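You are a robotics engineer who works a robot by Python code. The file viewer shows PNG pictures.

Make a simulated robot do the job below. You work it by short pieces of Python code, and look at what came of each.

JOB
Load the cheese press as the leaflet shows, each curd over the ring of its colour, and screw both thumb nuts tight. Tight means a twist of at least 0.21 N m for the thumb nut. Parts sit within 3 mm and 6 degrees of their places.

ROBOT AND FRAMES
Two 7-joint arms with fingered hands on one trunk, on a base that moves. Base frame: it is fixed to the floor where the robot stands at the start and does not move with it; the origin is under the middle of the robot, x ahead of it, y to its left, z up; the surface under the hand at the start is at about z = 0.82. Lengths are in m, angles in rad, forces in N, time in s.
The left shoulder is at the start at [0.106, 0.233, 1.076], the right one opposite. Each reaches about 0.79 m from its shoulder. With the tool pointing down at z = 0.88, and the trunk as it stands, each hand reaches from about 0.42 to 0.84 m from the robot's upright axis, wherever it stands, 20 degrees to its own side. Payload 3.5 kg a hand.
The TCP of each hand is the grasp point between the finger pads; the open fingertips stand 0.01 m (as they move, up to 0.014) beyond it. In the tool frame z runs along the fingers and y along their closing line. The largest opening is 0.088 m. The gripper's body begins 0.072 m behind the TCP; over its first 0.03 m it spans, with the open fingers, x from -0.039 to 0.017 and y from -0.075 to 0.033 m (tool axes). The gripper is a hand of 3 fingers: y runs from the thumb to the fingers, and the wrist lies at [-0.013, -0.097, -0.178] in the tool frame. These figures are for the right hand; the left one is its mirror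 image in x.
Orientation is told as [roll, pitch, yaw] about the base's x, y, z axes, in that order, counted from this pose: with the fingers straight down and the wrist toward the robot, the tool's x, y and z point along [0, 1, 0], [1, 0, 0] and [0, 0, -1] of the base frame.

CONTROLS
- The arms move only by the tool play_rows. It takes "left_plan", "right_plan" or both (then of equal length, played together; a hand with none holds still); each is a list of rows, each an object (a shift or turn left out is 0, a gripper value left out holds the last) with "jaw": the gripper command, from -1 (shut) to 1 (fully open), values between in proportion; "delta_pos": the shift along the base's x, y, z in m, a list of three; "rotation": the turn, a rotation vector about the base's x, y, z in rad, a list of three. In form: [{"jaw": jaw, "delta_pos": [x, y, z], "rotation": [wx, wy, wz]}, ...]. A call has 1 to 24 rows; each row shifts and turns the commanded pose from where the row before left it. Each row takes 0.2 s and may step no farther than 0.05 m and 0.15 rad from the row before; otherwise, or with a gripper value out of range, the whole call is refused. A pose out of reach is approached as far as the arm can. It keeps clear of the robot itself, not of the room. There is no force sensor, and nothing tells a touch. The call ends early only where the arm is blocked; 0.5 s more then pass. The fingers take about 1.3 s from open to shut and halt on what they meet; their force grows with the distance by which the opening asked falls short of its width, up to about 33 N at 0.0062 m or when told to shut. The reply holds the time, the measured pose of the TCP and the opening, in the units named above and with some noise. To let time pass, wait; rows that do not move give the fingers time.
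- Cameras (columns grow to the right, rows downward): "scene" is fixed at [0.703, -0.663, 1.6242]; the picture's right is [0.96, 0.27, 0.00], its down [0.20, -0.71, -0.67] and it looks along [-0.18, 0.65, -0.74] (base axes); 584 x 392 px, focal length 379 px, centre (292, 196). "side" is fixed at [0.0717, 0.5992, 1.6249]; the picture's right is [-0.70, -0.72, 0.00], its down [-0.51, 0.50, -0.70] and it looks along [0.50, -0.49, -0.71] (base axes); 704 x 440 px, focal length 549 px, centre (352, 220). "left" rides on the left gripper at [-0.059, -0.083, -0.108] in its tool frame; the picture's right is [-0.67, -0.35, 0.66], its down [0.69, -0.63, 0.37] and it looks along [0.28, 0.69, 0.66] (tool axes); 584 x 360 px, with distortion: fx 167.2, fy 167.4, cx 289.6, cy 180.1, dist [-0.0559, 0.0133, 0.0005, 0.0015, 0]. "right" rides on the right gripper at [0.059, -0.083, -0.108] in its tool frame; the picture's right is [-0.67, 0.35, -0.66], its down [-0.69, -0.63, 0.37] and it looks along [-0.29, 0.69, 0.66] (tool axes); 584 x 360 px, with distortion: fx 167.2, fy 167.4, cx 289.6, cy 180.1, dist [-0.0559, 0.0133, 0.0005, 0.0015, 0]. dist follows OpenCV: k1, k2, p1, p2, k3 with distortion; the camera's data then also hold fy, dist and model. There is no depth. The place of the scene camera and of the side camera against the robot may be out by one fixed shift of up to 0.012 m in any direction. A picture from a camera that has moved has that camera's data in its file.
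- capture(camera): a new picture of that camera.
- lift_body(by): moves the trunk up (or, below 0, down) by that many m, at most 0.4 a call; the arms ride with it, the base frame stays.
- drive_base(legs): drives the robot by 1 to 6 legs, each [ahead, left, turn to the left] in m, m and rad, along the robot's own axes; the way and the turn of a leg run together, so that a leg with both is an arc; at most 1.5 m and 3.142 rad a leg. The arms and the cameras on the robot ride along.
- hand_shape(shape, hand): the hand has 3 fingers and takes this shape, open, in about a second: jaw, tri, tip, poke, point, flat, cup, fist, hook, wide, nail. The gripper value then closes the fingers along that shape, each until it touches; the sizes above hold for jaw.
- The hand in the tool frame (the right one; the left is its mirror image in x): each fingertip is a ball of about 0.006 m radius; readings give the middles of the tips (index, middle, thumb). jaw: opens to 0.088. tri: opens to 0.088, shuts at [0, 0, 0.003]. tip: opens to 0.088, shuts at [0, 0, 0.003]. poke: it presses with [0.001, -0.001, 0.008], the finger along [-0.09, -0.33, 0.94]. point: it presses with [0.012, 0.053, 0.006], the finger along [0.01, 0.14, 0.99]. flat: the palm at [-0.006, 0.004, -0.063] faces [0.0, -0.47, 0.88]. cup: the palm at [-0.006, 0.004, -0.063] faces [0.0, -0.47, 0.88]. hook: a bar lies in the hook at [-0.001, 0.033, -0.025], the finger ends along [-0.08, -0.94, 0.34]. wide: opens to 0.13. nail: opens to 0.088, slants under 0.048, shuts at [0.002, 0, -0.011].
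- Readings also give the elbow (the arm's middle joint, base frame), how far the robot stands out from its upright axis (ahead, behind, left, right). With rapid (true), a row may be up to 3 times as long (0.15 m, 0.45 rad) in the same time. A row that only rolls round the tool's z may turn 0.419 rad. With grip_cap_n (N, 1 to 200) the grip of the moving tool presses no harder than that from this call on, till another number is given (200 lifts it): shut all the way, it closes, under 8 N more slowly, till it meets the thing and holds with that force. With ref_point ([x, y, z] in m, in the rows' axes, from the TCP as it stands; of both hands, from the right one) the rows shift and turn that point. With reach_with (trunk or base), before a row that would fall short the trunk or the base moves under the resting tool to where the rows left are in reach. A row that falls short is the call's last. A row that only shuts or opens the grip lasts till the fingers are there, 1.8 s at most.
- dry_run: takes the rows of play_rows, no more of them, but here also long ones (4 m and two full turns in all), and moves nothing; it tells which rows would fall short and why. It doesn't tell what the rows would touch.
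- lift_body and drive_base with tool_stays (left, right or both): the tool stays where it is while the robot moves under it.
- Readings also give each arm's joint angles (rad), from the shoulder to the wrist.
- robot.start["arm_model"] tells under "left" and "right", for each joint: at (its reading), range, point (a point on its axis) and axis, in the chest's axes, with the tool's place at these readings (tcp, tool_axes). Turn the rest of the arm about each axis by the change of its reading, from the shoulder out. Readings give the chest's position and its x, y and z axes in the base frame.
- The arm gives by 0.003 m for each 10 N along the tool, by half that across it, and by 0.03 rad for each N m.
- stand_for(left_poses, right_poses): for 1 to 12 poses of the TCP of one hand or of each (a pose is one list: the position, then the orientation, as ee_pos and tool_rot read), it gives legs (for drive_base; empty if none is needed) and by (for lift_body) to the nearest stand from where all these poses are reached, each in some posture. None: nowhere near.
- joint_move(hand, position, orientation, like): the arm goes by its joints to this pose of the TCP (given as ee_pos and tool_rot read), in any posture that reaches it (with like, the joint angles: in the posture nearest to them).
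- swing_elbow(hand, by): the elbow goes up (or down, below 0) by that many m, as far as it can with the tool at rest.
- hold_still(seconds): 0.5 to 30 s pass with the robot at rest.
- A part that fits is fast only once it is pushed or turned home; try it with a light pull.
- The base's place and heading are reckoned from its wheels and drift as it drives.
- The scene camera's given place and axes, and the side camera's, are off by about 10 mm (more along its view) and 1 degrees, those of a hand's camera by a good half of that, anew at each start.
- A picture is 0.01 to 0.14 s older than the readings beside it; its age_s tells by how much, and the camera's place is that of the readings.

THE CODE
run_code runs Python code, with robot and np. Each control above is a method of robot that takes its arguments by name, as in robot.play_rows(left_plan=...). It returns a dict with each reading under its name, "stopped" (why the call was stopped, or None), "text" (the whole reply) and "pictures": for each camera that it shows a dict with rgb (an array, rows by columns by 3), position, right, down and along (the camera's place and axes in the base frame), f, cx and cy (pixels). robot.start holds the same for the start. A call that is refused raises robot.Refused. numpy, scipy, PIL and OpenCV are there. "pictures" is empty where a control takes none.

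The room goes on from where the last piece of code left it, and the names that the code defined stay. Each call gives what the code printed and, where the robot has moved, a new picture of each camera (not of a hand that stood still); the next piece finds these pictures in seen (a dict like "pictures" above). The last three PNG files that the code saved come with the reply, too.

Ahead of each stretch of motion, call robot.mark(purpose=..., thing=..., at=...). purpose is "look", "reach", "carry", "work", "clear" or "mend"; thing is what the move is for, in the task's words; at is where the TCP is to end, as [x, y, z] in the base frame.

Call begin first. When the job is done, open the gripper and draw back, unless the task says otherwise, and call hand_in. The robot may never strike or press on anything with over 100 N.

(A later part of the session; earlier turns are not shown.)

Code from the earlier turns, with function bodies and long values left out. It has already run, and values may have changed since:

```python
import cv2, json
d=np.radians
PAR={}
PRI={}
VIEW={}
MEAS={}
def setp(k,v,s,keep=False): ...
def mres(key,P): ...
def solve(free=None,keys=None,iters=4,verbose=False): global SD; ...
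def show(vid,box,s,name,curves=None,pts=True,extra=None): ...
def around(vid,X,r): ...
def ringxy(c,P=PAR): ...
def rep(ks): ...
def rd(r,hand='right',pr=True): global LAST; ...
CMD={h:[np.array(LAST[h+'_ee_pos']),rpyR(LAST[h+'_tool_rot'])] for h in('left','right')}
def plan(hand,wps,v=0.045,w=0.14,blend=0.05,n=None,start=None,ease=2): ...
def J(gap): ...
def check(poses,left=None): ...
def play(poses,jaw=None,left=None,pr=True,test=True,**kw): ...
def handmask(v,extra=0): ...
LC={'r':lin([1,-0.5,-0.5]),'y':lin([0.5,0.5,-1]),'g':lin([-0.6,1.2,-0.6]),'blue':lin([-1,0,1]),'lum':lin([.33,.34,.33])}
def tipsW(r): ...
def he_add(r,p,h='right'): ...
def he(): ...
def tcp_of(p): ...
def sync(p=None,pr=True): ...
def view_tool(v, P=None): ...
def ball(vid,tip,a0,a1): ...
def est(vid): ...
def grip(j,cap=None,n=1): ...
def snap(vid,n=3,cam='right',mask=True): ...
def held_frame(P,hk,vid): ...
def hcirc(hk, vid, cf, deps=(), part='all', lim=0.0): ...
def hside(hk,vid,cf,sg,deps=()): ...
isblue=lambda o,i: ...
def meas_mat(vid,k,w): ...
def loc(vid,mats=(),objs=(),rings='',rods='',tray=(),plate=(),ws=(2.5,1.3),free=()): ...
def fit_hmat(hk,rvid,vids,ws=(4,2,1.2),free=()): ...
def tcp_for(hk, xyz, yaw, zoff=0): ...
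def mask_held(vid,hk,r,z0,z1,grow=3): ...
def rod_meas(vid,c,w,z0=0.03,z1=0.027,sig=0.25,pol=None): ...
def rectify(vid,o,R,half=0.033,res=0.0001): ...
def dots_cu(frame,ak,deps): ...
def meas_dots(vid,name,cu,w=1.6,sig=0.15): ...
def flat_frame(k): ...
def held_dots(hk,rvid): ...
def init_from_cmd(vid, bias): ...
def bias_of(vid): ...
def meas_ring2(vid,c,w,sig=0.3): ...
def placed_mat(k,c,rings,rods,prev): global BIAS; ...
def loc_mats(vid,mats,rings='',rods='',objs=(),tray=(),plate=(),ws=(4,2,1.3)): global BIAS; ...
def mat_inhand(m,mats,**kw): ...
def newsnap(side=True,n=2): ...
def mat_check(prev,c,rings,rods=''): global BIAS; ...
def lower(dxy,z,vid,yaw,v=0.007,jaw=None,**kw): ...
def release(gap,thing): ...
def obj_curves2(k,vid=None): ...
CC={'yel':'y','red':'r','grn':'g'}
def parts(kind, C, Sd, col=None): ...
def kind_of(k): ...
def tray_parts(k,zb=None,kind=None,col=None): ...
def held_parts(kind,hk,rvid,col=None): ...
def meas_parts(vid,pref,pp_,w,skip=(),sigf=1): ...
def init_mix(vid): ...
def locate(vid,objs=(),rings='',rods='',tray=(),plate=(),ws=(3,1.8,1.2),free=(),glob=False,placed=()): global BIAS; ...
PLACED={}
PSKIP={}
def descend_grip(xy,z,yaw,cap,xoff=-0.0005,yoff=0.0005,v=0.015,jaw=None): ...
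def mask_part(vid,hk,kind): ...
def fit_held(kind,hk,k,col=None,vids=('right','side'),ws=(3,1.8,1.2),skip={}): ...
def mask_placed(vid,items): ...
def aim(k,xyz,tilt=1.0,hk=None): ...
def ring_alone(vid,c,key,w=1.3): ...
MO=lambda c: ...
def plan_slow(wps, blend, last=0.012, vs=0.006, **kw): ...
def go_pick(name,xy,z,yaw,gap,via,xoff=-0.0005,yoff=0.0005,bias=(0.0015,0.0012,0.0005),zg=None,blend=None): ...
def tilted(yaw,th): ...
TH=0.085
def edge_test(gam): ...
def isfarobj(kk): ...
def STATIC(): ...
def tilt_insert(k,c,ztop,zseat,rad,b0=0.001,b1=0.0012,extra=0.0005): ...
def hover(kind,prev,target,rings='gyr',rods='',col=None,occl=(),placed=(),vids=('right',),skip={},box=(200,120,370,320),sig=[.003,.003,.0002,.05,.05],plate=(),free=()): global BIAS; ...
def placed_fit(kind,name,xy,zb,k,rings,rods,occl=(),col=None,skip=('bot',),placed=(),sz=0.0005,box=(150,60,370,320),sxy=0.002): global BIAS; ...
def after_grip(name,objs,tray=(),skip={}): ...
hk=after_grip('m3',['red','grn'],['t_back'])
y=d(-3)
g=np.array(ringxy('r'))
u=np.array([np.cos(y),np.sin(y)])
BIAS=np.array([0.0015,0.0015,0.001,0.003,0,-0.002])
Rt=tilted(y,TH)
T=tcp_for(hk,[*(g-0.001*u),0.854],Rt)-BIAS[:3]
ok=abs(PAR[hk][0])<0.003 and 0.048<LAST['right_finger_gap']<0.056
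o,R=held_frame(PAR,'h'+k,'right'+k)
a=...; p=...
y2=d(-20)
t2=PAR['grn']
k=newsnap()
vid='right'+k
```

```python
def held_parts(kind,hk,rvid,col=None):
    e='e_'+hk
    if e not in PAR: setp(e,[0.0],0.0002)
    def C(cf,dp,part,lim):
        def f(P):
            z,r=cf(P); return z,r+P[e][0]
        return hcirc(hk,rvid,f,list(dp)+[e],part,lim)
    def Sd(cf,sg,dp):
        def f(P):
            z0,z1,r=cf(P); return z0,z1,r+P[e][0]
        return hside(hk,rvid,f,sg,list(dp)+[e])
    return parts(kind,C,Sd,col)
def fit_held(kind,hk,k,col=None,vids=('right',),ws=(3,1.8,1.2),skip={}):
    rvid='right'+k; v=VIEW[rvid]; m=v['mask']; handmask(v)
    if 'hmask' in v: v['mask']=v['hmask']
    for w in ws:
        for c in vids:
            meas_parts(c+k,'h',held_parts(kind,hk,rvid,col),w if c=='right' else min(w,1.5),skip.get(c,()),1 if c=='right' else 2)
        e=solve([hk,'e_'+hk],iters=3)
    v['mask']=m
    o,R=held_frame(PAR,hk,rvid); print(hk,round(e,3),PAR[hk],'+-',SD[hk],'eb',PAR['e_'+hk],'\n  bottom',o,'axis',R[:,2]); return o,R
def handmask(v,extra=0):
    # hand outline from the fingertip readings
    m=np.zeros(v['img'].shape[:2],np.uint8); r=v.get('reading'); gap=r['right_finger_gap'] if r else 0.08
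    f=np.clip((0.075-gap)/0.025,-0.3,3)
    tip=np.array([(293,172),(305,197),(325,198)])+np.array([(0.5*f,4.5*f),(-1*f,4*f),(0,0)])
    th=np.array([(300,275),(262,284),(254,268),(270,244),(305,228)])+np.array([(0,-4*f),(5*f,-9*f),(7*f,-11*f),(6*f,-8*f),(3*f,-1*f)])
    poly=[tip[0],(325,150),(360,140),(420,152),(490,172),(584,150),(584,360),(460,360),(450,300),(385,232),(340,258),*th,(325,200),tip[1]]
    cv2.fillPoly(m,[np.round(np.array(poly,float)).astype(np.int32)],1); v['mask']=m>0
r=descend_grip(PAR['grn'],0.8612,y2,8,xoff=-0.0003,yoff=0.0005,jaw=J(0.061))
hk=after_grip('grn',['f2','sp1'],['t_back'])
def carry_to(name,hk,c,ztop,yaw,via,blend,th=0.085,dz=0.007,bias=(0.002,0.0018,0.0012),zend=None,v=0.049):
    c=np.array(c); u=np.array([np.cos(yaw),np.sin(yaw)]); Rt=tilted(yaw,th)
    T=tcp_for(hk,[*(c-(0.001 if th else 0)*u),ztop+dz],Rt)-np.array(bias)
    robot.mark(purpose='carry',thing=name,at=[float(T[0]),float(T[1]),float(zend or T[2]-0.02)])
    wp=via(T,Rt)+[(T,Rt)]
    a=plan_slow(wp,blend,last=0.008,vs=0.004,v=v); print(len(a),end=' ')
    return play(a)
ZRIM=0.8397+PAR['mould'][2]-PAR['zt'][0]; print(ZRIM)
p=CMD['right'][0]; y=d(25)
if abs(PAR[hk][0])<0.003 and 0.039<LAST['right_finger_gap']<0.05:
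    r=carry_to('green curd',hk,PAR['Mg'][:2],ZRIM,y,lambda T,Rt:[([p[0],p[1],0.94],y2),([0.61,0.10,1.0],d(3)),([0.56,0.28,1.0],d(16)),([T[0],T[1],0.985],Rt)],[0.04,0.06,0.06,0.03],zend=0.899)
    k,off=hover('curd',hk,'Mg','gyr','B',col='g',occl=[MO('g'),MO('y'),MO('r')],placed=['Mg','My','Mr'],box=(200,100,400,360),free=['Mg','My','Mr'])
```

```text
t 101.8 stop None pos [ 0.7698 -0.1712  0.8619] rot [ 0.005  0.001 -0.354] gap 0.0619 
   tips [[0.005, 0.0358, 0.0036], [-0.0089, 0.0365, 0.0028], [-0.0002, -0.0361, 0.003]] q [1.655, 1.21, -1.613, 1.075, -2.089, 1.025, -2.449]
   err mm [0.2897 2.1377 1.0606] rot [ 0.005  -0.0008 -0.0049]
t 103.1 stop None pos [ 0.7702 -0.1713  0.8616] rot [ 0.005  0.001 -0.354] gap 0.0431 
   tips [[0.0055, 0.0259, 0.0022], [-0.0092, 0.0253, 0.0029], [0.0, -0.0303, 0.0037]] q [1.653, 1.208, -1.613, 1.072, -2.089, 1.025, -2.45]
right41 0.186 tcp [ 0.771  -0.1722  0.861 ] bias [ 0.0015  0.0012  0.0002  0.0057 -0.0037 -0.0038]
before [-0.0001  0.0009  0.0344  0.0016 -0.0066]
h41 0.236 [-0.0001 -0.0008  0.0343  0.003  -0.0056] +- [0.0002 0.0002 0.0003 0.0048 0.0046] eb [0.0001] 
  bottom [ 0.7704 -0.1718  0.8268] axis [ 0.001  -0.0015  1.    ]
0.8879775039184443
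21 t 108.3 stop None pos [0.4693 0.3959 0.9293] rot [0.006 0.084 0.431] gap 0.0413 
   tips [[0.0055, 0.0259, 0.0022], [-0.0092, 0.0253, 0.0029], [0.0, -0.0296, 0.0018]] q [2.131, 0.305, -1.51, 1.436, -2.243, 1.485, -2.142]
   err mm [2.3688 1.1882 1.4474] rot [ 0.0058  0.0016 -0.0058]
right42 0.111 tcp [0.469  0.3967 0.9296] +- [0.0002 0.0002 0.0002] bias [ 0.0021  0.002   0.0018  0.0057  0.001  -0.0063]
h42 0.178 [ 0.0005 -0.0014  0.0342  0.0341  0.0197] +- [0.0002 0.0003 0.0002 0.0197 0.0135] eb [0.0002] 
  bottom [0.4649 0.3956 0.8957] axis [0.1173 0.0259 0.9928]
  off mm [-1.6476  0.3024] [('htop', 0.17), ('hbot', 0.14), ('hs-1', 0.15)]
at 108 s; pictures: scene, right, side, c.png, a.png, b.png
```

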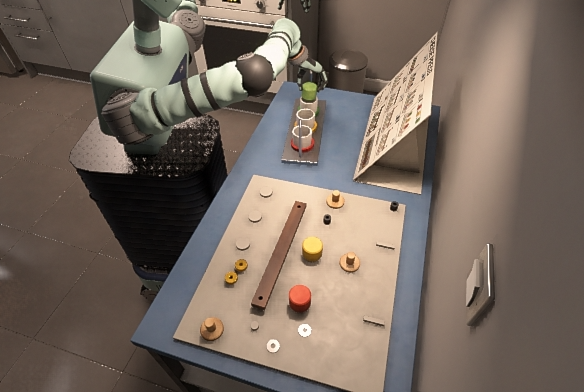

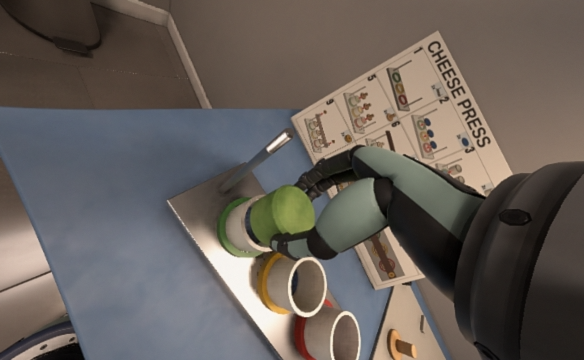

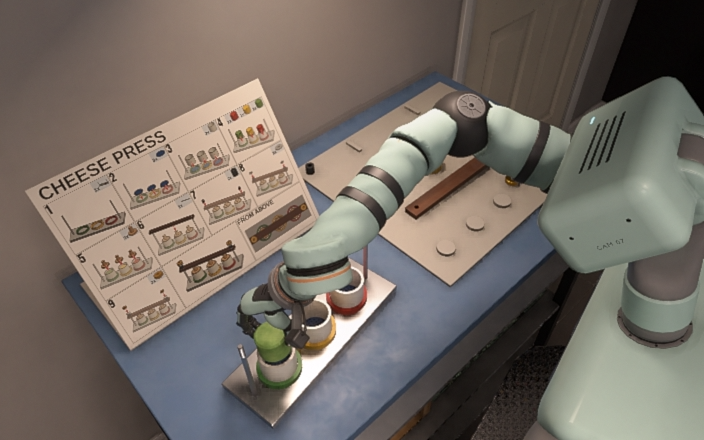

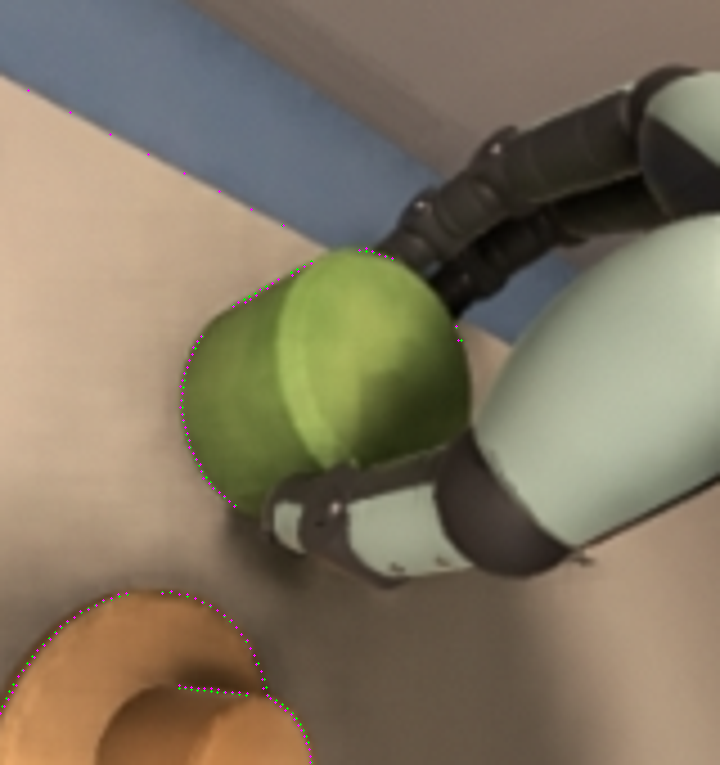

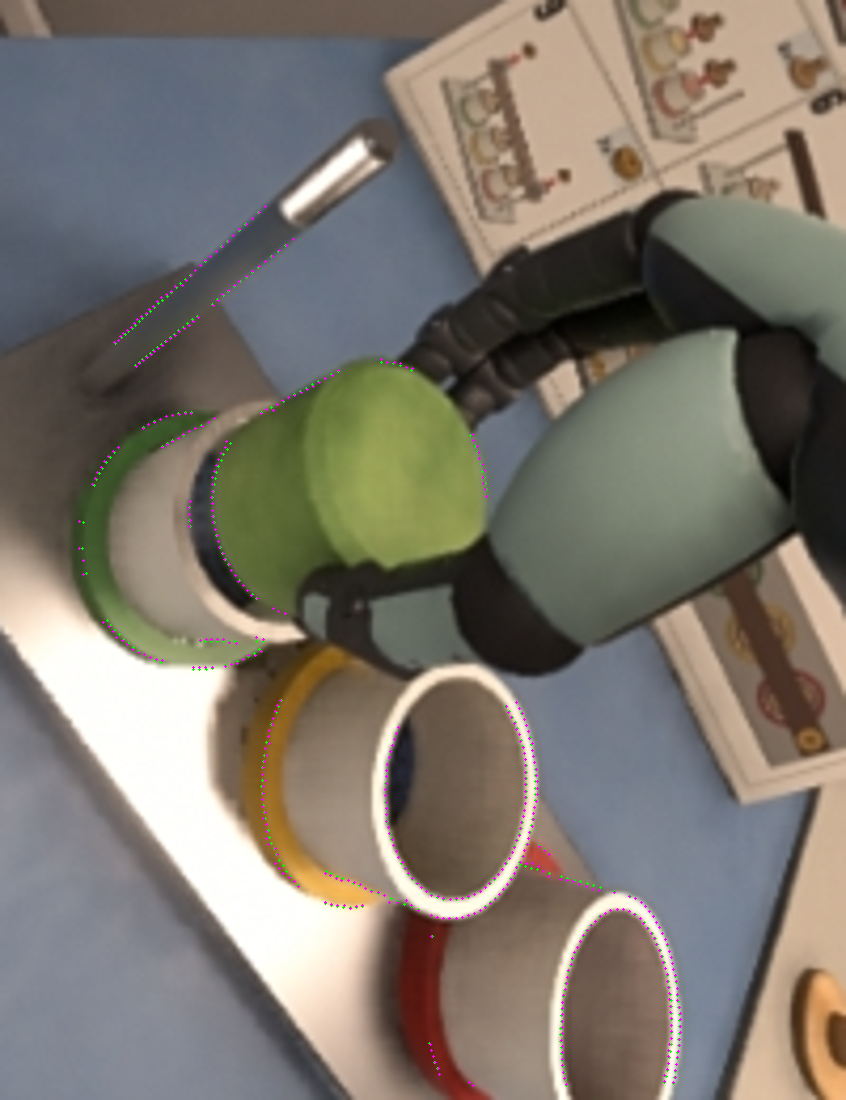

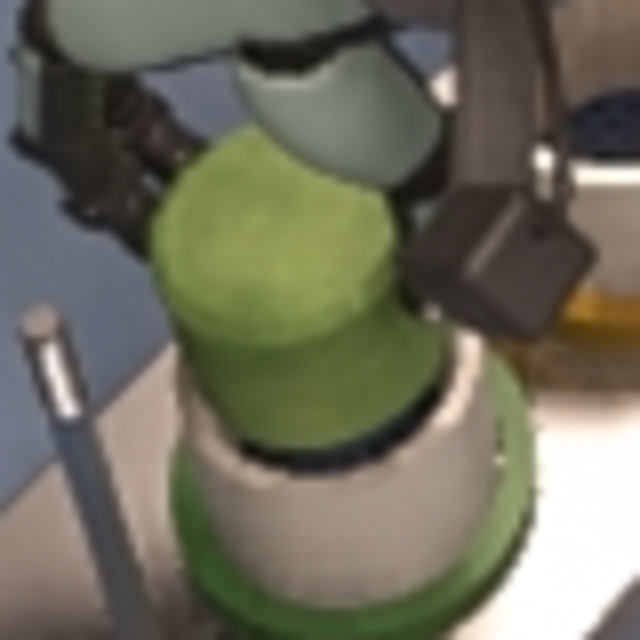

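```python
def thumbmask(v):
    m=np.zeros(v['img'].shape[:2],np.uint8); gap=v['reading']['right_finger_gap']
    f=np.clip((0.075-gap)/0.025,-0.3,3)
    th=np.array([(300,275),(262,284),(254,268),(270,244),(305,228)])+np.array([(0,-4*f),(5*f,-9*f),(7*f,-11*f),(6*f,-8*f),(3*f,-1*f)])
    poly=[(328,198),(345,180),(360,140),(420,152),(490,172),(584,150),(584,360),(460,360),(450,300),(385,232),(340,258),*th,(316,214)]
    cv2.fillPoly(m,[np.round(np.array(poly,float)).astype(np.int32)],1); return m>0
_parts=parts
setp('curdc',[0.003],0.001)
def parts(kind,C,Sd,col=None):
    o=_parts(kind,C,Sd,col)
    if kind=='curd':
        H=lambda P:P['curd'][1]-P['zt'][0]
        o['cham']=(C(lambda P:(H(P)-P['curdc'][0],P['curd'][0]),['curd','zt','curdc'],'near',0.2),dict(chan=LC['lum'],pol=1,thr=5,sig=0.35))
    return o
_fit_held=fit_held
def fit_held(kind,hk,k,*a,**kw):
    VIEW['right'+k]['hmask']=thumbmask(VIEW['right'+k]); return _fit_held(kind,hk,k,*a,**kw)
meas_parts('right40','grn',tray_parts('grn'),1.8); print(solve(['curdc'],[('right40','grncham')]),PAR['curdc'])
fit_held('curd','h41','41','g')
o,R=fit_held('curd','h42','42','g'); print((o[:2]-PAR['Mg'][:2])*1000)
show('right42',(235,170,335,270),9,'a.png');
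```

```text
0.07544574887717592 [0.0029]
h41 0.164 [-0.     -0.0009  0.0343  0.0019 -0.0059] +- [0.0002 0.0002 0.0003 0.0037 0.0036] eb [0.0001] 
  bottom [ 0.7704 -0.1717  0.8267] axis [ 0.0001 -0.0008  1.    ]
h42 0.188 [ 0.0003 -0.001   0.0342  0.016   0.0032] +- [0.0002 0.0002 0.0002 0.0056 0.0056] eb [0.0002] 
  bottom [0.4653 0.3955 0.8957] axis [0.094  0.0334 0.995 ]
[-1.2703  0.2044]
at 108 s; pictures: a.png
```

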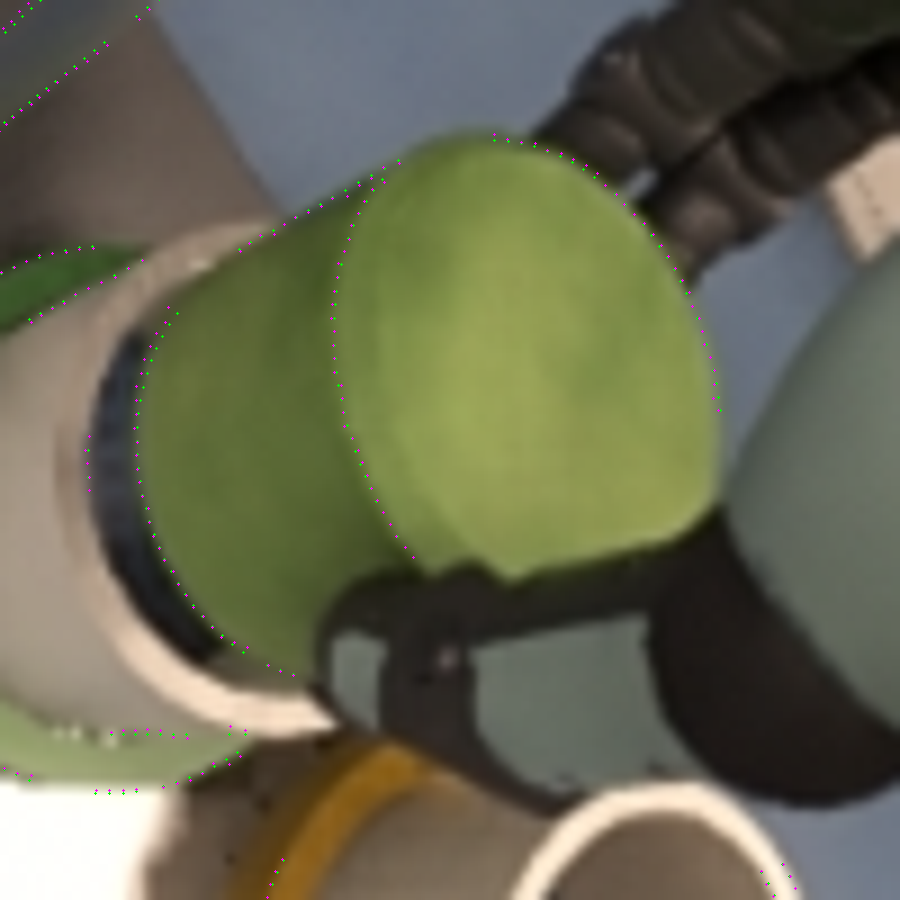

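```python
def tilt_insert(k,c,ztop,zseat,rad,b0=0.001,b1=0.001,extra=0.0005,step=0.005):
    o,R=held_frame(PAR,'h'+k,'right'+k); th=np.linalg.norm(R[:2,2]); u=R[:2,2]/th; e=th*rad; c=np.array(c)
    W=[(max(ztop+e+0.0005,(o[2]+ztop+e)/2),-b0,0),(ztop+e,-b0,0),(ztop+0.2*e,-0.5*b0,0),(ztop-0.6*e,0.8*b1,0),(ztop-e-0.001,b1,0.1)]
    z=ztop-e-0.001; ze=zseat-extra
    W+=[(max(ze,z-0.0015),0.6*b1,0.5),(max(ze,z-0.0035),0.2*b1,0.9)]
    z=W[-1][0]; n=max(1,int(np.ceil((z-ze)/step)))
    for i in range(1,n+1): W.append((z+(ze-z)*i/n,0,1))
    return [aim(k,[*(c+b*u),z_],f) for z_,b,f in W]
r=play(tilt_insert(k,PAR['Mg'][:2],ZRIM,0.8655,0.0235,extra=0),test=False)
def quick(rings,rods,occl,placed,box=(200,100,400,360)):
    global BIAS
    k=newsnap(); vid='right'+k; init_mix(vid); m=VIEW[vid]['mask']; mask_placed(vid,occl); m2=VIEW[vid]['mask']
    for w in (3,1.8,1.2):
        VIEW[vid]['mask']=m2
        for cc in rings: meas_ring2(vid,cc,w)
        for cc in rods: rod_meas(vid,cc,w)
        VIEW[vid]['mask']=m
        for k_ in placed: meas_parts(vid,k_,PLACED[k_](),w,skip=PSKIP.get(k_,()))
        solve(['v_'+vid],iters=3)
    BIAS=bias_of(vid); print(view_tool(vid)[0],BIAS); show(vid,box,4,'a.png',pts=False); return k
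k,off=hover('curd','h'+k,'Mg','gyr','B',col='g',occl=[MO('g'),MO('y'),MO('r')],placed=['My','Mr'],box=(200,100,400,360),skip={'right':('bot','s1','s-1')},sig=[.002,.002,.002,.02,.02])
```

```text
t 111.0 stop None pos [0.464  0.3948 0.8993] rot [-0.007 -0.01   0.433] gap 0.0413 
   tips [[0.0055, 0.0259, 0.0022], [-0.0092, 0.0253, 0.0029], [0.0, -0.0296, 0.0018]] q [2.105, 0.295, -1.576, 1.534, -2.391, 1.449, -1.972]
   err mm [-0.9974  1.4312  1.4205] rot [ 0.0004  0.0049 -0.003 ]
right43 0.092 tcp [0.4656 0.3946 0.8998] +- [0.0002 0.0002 0.0002] bias [ 0.0006  0.0012  0.0019  0.0018  0.0052 -0.0035]
h43 0.145 [ 0.0009 -0.0007  0.0339  0.0075  0.0067] +- [0.0007 0.0011 0.001  0.011  0.0101] eb [0.] 
  bottom [0.4649 0.3951 0.8659] axis [-0.0021 -0.0022  1.    ]
  off mm [-1.6186 -0.2363] [('htop', 0.02), ('hcham', -0.02)]
at 111 s; pictures: scene, right, side, a.png, b.png
```

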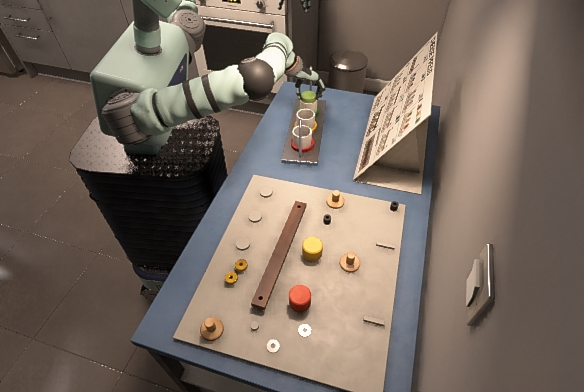

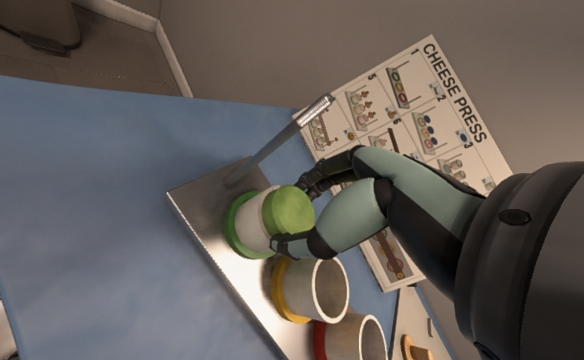

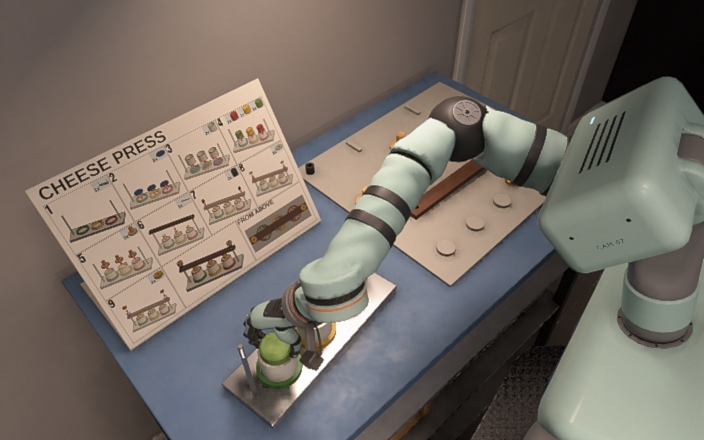

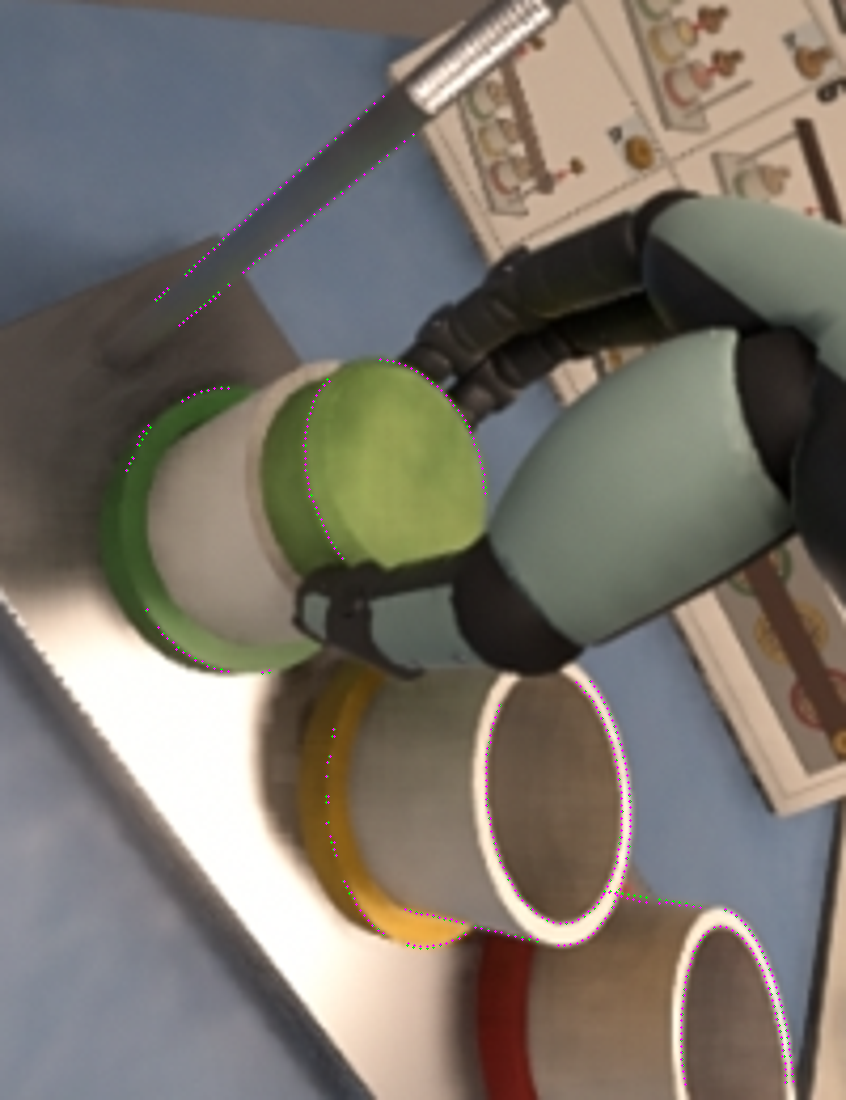

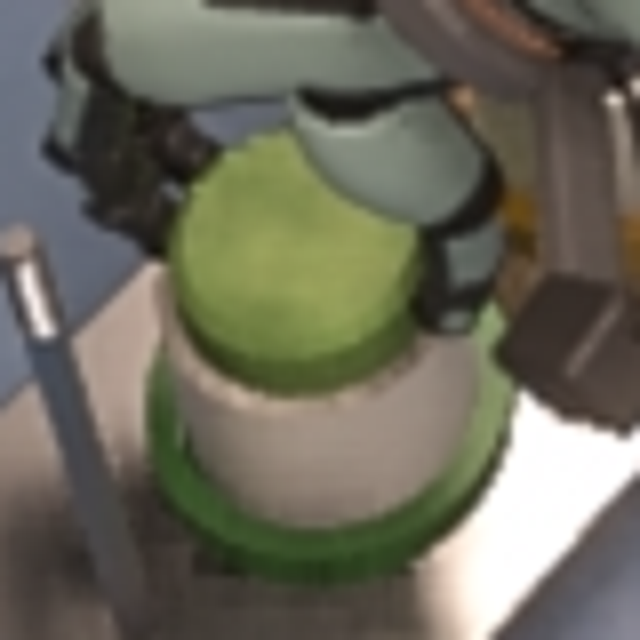

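```python
import inspect
r=release(0.062,'green curd')
k=newsnap(); print(k)
show('right'+k,(180,90,400,330),4.5,'a.png')
show('side'+k,around('side'+k,[*PAR['Mg'][:2],0.89],55),7,'b.png')
show('scene'+k,around('scene'+k,[*PAR['Mg'][:2],0.89],40),8,'c.png')
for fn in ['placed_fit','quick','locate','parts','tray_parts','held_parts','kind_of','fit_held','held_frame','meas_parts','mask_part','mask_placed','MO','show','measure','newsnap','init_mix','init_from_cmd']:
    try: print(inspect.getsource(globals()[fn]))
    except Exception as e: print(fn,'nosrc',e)
```

```text
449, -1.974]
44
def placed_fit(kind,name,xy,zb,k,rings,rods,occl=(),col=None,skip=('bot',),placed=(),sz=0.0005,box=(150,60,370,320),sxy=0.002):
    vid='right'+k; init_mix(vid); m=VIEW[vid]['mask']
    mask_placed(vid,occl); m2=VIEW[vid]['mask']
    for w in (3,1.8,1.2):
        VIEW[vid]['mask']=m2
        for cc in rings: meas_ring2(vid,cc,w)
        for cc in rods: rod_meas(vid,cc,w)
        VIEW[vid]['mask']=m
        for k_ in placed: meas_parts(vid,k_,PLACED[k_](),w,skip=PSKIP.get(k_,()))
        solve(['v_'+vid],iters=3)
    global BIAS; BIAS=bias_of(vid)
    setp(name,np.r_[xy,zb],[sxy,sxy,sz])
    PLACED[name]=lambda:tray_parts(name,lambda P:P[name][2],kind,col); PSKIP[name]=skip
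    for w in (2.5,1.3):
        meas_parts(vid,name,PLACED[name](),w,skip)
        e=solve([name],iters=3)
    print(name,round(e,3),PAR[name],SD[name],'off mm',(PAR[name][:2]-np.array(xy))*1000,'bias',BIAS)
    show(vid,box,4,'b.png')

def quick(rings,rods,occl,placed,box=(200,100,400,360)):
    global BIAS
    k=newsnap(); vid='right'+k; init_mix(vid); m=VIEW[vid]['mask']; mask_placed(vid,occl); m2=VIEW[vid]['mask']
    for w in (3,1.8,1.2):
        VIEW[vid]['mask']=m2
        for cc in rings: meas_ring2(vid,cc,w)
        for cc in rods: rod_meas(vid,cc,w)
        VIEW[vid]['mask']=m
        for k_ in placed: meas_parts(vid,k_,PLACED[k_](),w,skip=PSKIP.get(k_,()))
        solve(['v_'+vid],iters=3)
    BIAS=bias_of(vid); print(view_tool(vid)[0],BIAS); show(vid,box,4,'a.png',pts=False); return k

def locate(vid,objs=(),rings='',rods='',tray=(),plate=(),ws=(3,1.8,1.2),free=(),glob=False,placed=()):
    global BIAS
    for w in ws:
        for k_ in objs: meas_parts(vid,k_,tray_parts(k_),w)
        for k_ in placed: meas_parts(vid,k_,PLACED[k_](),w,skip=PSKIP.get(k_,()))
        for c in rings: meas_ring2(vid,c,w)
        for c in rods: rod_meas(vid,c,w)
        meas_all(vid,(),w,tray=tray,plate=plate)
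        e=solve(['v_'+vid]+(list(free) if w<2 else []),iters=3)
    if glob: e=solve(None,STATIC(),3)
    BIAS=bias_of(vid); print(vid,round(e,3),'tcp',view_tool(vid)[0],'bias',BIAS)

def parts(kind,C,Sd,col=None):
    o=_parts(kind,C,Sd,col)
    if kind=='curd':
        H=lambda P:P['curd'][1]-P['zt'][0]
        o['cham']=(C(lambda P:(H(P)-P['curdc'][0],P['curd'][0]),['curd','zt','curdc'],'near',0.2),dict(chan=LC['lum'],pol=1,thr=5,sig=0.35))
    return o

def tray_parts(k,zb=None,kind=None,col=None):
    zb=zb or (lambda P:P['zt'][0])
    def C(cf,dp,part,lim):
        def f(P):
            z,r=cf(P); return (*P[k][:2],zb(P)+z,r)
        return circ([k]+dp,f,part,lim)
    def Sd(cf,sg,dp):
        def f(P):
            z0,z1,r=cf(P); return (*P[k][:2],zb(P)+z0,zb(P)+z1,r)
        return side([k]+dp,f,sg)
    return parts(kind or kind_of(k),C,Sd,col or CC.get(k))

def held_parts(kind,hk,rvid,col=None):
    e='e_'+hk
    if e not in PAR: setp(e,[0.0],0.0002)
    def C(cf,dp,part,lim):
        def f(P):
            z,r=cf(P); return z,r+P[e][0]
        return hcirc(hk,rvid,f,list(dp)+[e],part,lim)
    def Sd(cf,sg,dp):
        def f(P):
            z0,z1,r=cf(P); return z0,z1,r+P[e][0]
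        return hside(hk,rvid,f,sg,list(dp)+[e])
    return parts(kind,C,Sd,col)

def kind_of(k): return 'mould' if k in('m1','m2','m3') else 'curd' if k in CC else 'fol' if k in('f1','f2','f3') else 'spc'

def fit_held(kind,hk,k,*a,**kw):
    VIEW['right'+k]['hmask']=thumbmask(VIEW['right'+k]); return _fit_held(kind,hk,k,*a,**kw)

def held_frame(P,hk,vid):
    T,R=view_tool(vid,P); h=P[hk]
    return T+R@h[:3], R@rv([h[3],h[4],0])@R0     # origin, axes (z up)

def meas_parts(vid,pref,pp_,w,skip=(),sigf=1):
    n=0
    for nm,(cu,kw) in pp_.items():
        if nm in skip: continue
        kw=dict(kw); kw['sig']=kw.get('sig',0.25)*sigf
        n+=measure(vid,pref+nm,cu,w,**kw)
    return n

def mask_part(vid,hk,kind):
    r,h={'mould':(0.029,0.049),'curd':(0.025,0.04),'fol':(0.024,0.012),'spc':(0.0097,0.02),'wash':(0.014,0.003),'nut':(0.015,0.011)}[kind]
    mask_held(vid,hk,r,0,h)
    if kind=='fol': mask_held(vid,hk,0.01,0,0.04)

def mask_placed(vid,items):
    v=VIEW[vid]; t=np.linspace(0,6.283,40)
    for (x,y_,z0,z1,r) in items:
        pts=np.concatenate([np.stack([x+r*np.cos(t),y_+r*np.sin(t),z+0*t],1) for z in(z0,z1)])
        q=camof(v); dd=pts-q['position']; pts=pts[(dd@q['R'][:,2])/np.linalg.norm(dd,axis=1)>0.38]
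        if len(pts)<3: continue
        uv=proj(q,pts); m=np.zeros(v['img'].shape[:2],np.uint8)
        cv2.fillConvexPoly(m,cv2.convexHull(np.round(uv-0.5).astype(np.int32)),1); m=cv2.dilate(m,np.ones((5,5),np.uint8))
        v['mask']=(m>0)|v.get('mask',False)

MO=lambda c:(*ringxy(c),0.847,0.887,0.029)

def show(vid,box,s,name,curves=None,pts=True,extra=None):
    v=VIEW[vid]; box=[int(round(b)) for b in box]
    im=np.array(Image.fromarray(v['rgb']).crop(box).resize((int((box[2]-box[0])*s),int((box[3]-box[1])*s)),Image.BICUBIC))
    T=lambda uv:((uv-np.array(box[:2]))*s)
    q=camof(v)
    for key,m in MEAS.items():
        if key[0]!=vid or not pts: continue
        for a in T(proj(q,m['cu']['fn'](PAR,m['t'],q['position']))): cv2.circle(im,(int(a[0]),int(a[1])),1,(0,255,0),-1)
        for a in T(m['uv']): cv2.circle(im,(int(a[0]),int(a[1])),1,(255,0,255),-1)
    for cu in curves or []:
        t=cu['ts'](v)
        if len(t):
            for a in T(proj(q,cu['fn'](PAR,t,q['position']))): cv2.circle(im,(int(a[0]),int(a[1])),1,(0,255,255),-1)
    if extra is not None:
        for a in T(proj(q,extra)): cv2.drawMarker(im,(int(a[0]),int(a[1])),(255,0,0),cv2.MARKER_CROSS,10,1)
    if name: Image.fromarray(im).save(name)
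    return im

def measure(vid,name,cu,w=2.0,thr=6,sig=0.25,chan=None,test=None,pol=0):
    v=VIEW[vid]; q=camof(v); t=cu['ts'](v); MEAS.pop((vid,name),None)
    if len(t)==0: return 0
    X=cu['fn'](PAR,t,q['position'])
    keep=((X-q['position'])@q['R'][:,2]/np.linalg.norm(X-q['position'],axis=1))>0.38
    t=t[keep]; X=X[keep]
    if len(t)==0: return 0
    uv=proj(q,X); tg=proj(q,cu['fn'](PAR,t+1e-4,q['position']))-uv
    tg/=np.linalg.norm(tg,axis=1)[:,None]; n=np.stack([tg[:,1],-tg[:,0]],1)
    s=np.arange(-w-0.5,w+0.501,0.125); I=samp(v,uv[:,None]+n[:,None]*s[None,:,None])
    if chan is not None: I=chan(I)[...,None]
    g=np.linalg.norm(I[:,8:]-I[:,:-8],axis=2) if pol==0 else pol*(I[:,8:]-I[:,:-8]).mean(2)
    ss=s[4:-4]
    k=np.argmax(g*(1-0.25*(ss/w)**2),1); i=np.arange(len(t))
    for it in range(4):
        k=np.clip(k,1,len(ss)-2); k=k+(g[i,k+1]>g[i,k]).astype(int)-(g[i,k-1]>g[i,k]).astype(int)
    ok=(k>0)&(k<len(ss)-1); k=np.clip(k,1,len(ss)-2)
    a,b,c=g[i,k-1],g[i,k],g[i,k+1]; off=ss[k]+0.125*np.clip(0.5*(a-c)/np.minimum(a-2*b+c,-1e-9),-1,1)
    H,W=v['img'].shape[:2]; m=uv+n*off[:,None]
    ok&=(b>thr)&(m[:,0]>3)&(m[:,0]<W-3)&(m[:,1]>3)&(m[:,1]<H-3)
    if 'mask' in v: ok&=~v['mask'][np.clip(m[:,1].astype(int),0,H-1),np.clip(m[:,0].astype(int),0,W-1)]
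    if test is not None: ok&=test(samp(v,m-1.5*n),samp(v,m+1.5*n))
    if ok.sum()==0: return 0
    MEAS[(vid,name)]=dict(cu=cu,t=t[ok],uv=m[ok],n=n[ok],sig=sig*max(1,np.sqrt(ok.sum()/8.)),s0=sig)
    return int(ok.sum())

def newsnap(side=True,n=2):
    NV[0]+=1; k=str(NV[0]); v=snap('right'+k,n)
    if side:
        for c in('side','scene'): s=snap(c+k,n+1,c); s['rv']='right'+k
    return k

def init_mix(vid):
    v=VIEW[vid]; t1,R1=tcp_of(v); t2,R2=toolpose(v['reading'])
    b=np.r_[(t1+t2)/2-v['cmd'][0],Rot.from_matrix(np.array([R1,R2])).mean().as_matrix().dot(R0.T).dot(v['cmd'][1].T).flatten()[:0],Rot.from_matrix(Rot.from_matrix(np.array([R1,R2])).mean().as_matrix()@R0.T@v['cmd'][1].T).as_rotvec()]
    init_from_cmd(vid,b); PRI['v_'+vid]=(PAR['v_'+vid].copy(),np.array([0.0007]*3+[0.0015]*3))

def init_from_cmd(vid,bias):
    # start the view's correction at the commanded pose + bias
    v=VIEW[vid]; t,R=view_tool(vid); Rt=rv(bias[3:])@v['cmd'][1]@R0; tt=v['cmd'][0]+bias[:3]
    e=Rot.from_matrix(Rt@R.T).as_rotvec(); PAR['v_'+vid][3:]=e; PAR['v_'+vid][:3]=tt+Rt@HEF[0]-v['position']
at 112 s; pictures: scene, right, side, a.png, b.png, c.png
```

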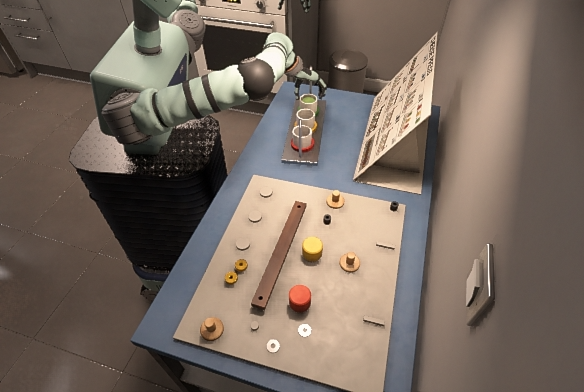

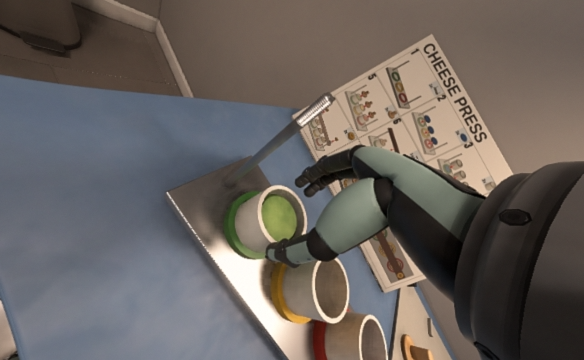

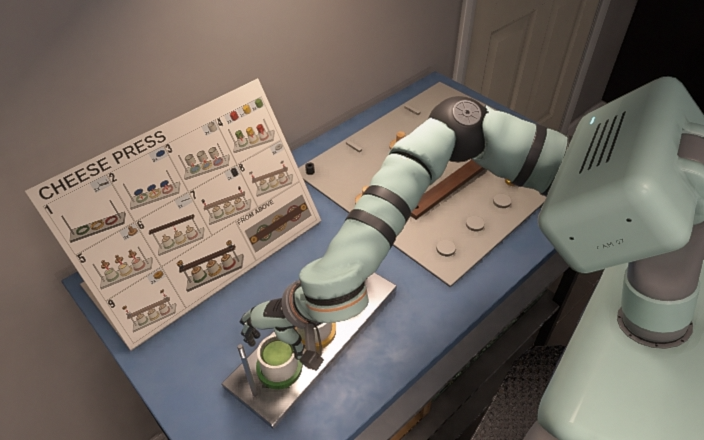

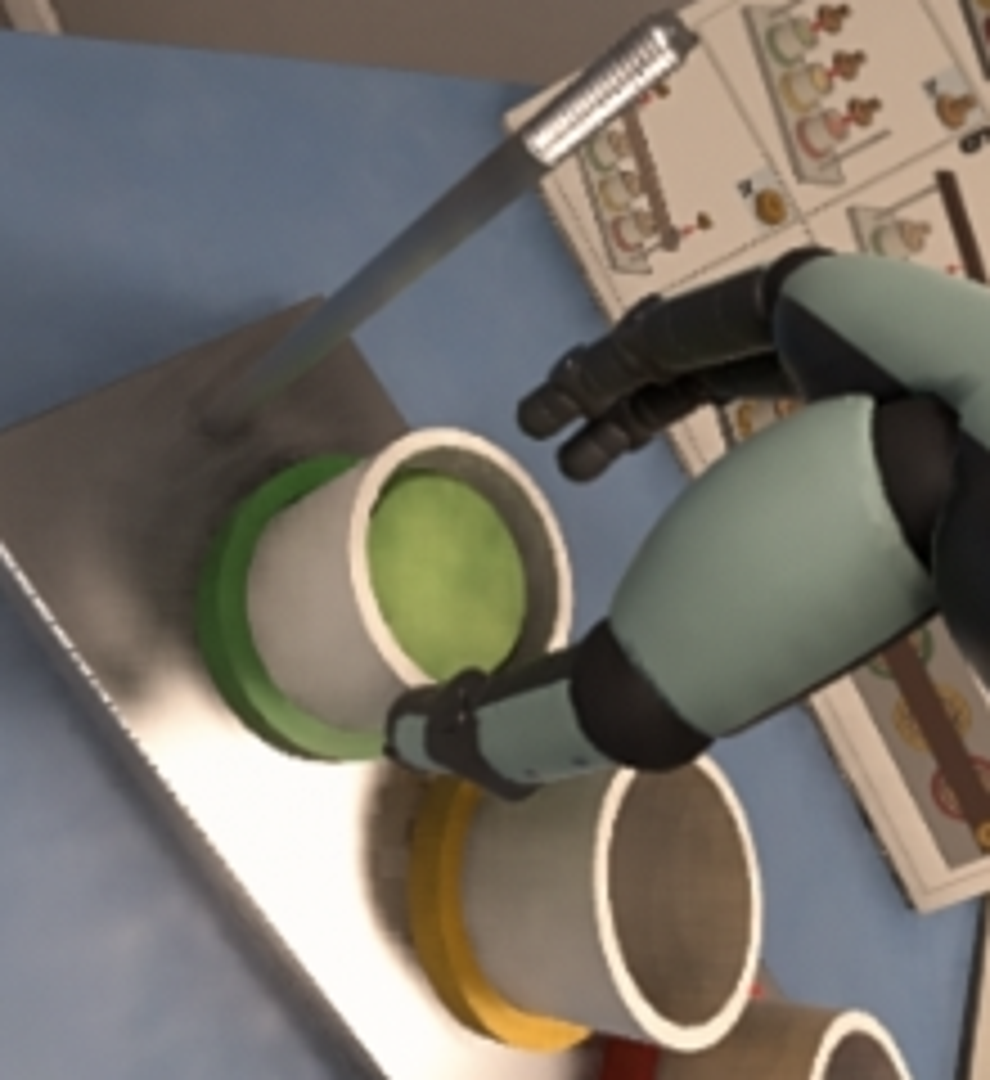

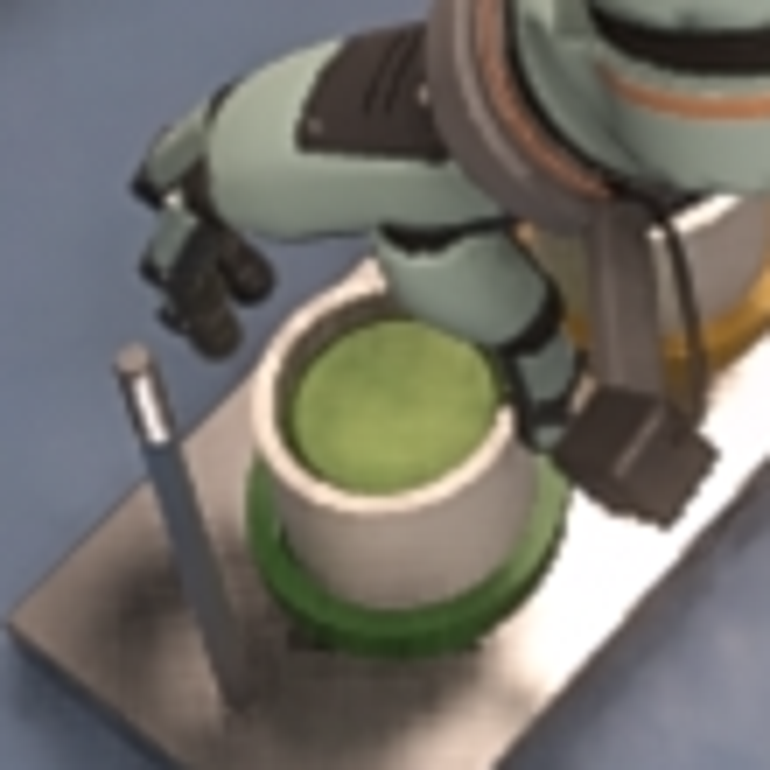

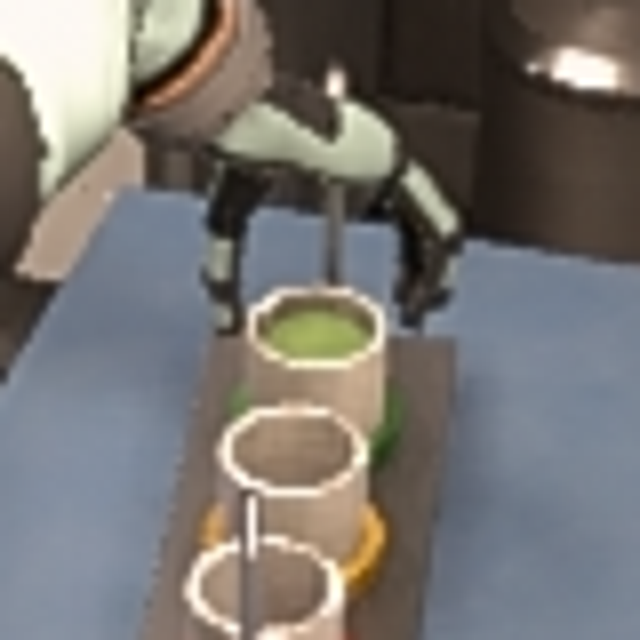

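```python
vid='right'+k; init_mix(vid); m=VIEW[vid]['mask']
mask_placed(vid,[MO('g'),MO('y'),MO('r')]); m2=VIEW[vid]['mask']
print(PAR['Mg'],PAR['My'],PAR['Mr'])
for w in (3,1.8,1.2):
    VIEW[vid]['mask']=m2
    for cc in 'gyr': meas_ring2(vid,cc,w)
    rod_meas(vid,'B',w)
    VIEW[vid]['mask']=m
    for k_ in ['My']: meas_parts(vid,k_,PLACED[k_](),w,skip=PSKIP.get(k_,()))
    solve(['v_'+vid],iters=3)
BIAS=bias_of(vid); print(BIAS)
placed_fit('mould','Mg2',PAR['Mg'][:2],PAR['Mg'][2],k,'gyr','B',[MO('g'),MO('y'),MO('r')],placed=['My'],sz=0.0003)
print(PLACED.keys(), PSKIP)
```

```text
[0.4666 0.3953 0.8401] [0.4769 0.3116 0.84  ] [0.4872 0.2271 0.8401]
[ 0.0006  0.0012  0.0016  0.0013  0.0053 -0.0051]
Mg2 0.092 [0.4656 0.3949 0.84  ] [0.0002 0.0001 0.0002] off mm [-0.9291 -0.4328] bias [ 0.0007  0.0012  0.0016  0.0012  0.005  -0.0061]
dict_keys(['Mg', 'My', 'Mr', 'Mg2']) {'Mg': ('bot',), 'My': ('bot',), 'Mr': ('bot',), 'Mg2': ('bot',)}
at 112 s; pictures: b.png
```

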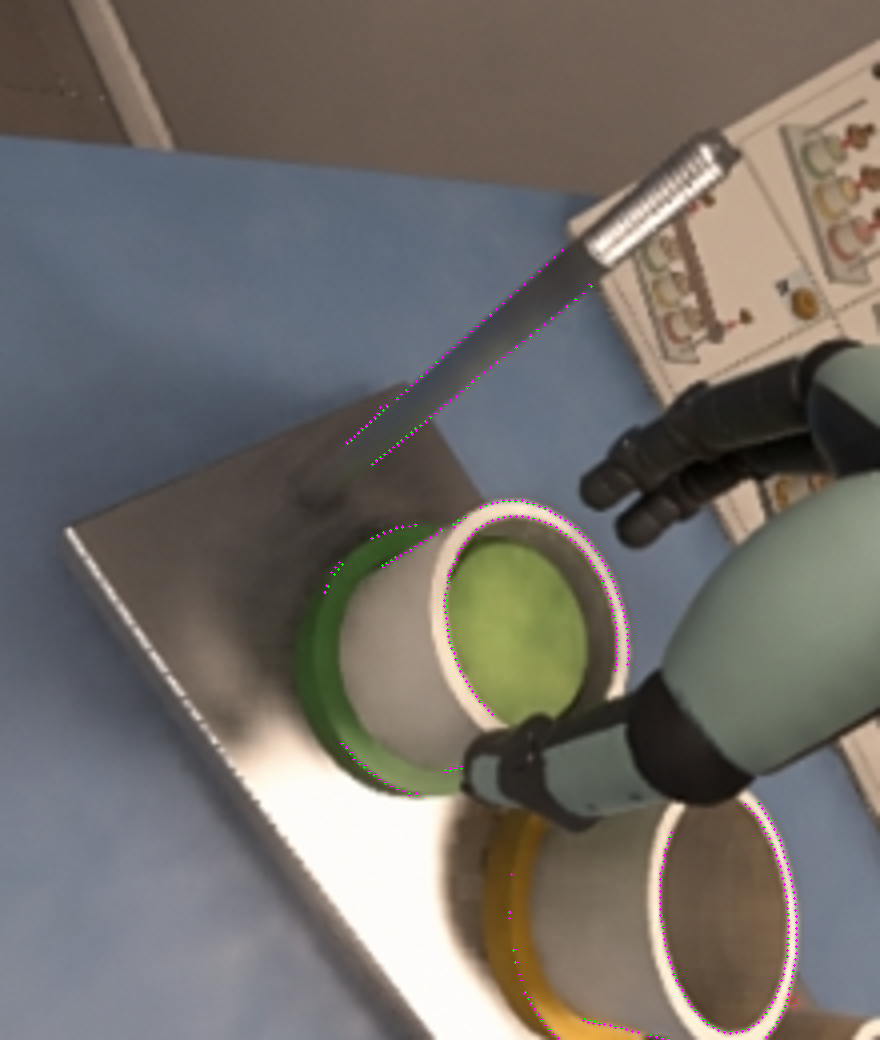

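```python
y=d(3)
p=CMD['right'][0]
r=go_pick('yellow curd',PAR['yel'],0.888,y,0.066,[((p[0]+0.004,p[1],0.945),d(25)),((0.56,0.29,1.0),d(20)),((0.61,0.10,1.0),d(8)),((0.6105,-0.149,0.95),y)],zg=0.8615,blend=[0.03,0.06,0.08,0.05])
k=newsnap(); vid='right'+k; init_mix(vid); print(k)
locate(vid,['yel','red','f2','sp1','f1'])
show(vid,(150,60,420,340),4,'a.png')
```

```text
t 117.1 stop None pos [ 0.6097 -0.1481  0.8905] rot [0.006 0.002 0.052] gap 0.0644 
   tips [[0.0057, 0.0389, 0.0028], [-0.0094, 0.0392, 0.0027], [0.0007, -0.0398, 0.0023]] q [1.707, 1.747, -1.639, 1.943, -2.159, 0.929, -2.457]
   err mm [0.3437 0.2689 3.    ] rot [ 0.0059  0.0023 -0.0004]
45
right45 0.21 tcp [ 0.6095 -0.1483  0.8896] bias [0.0002 0.0001 0.0021 0.0049 0.0025 0.0001]
at 117 s; pictures: scene, right, side, a.png
```

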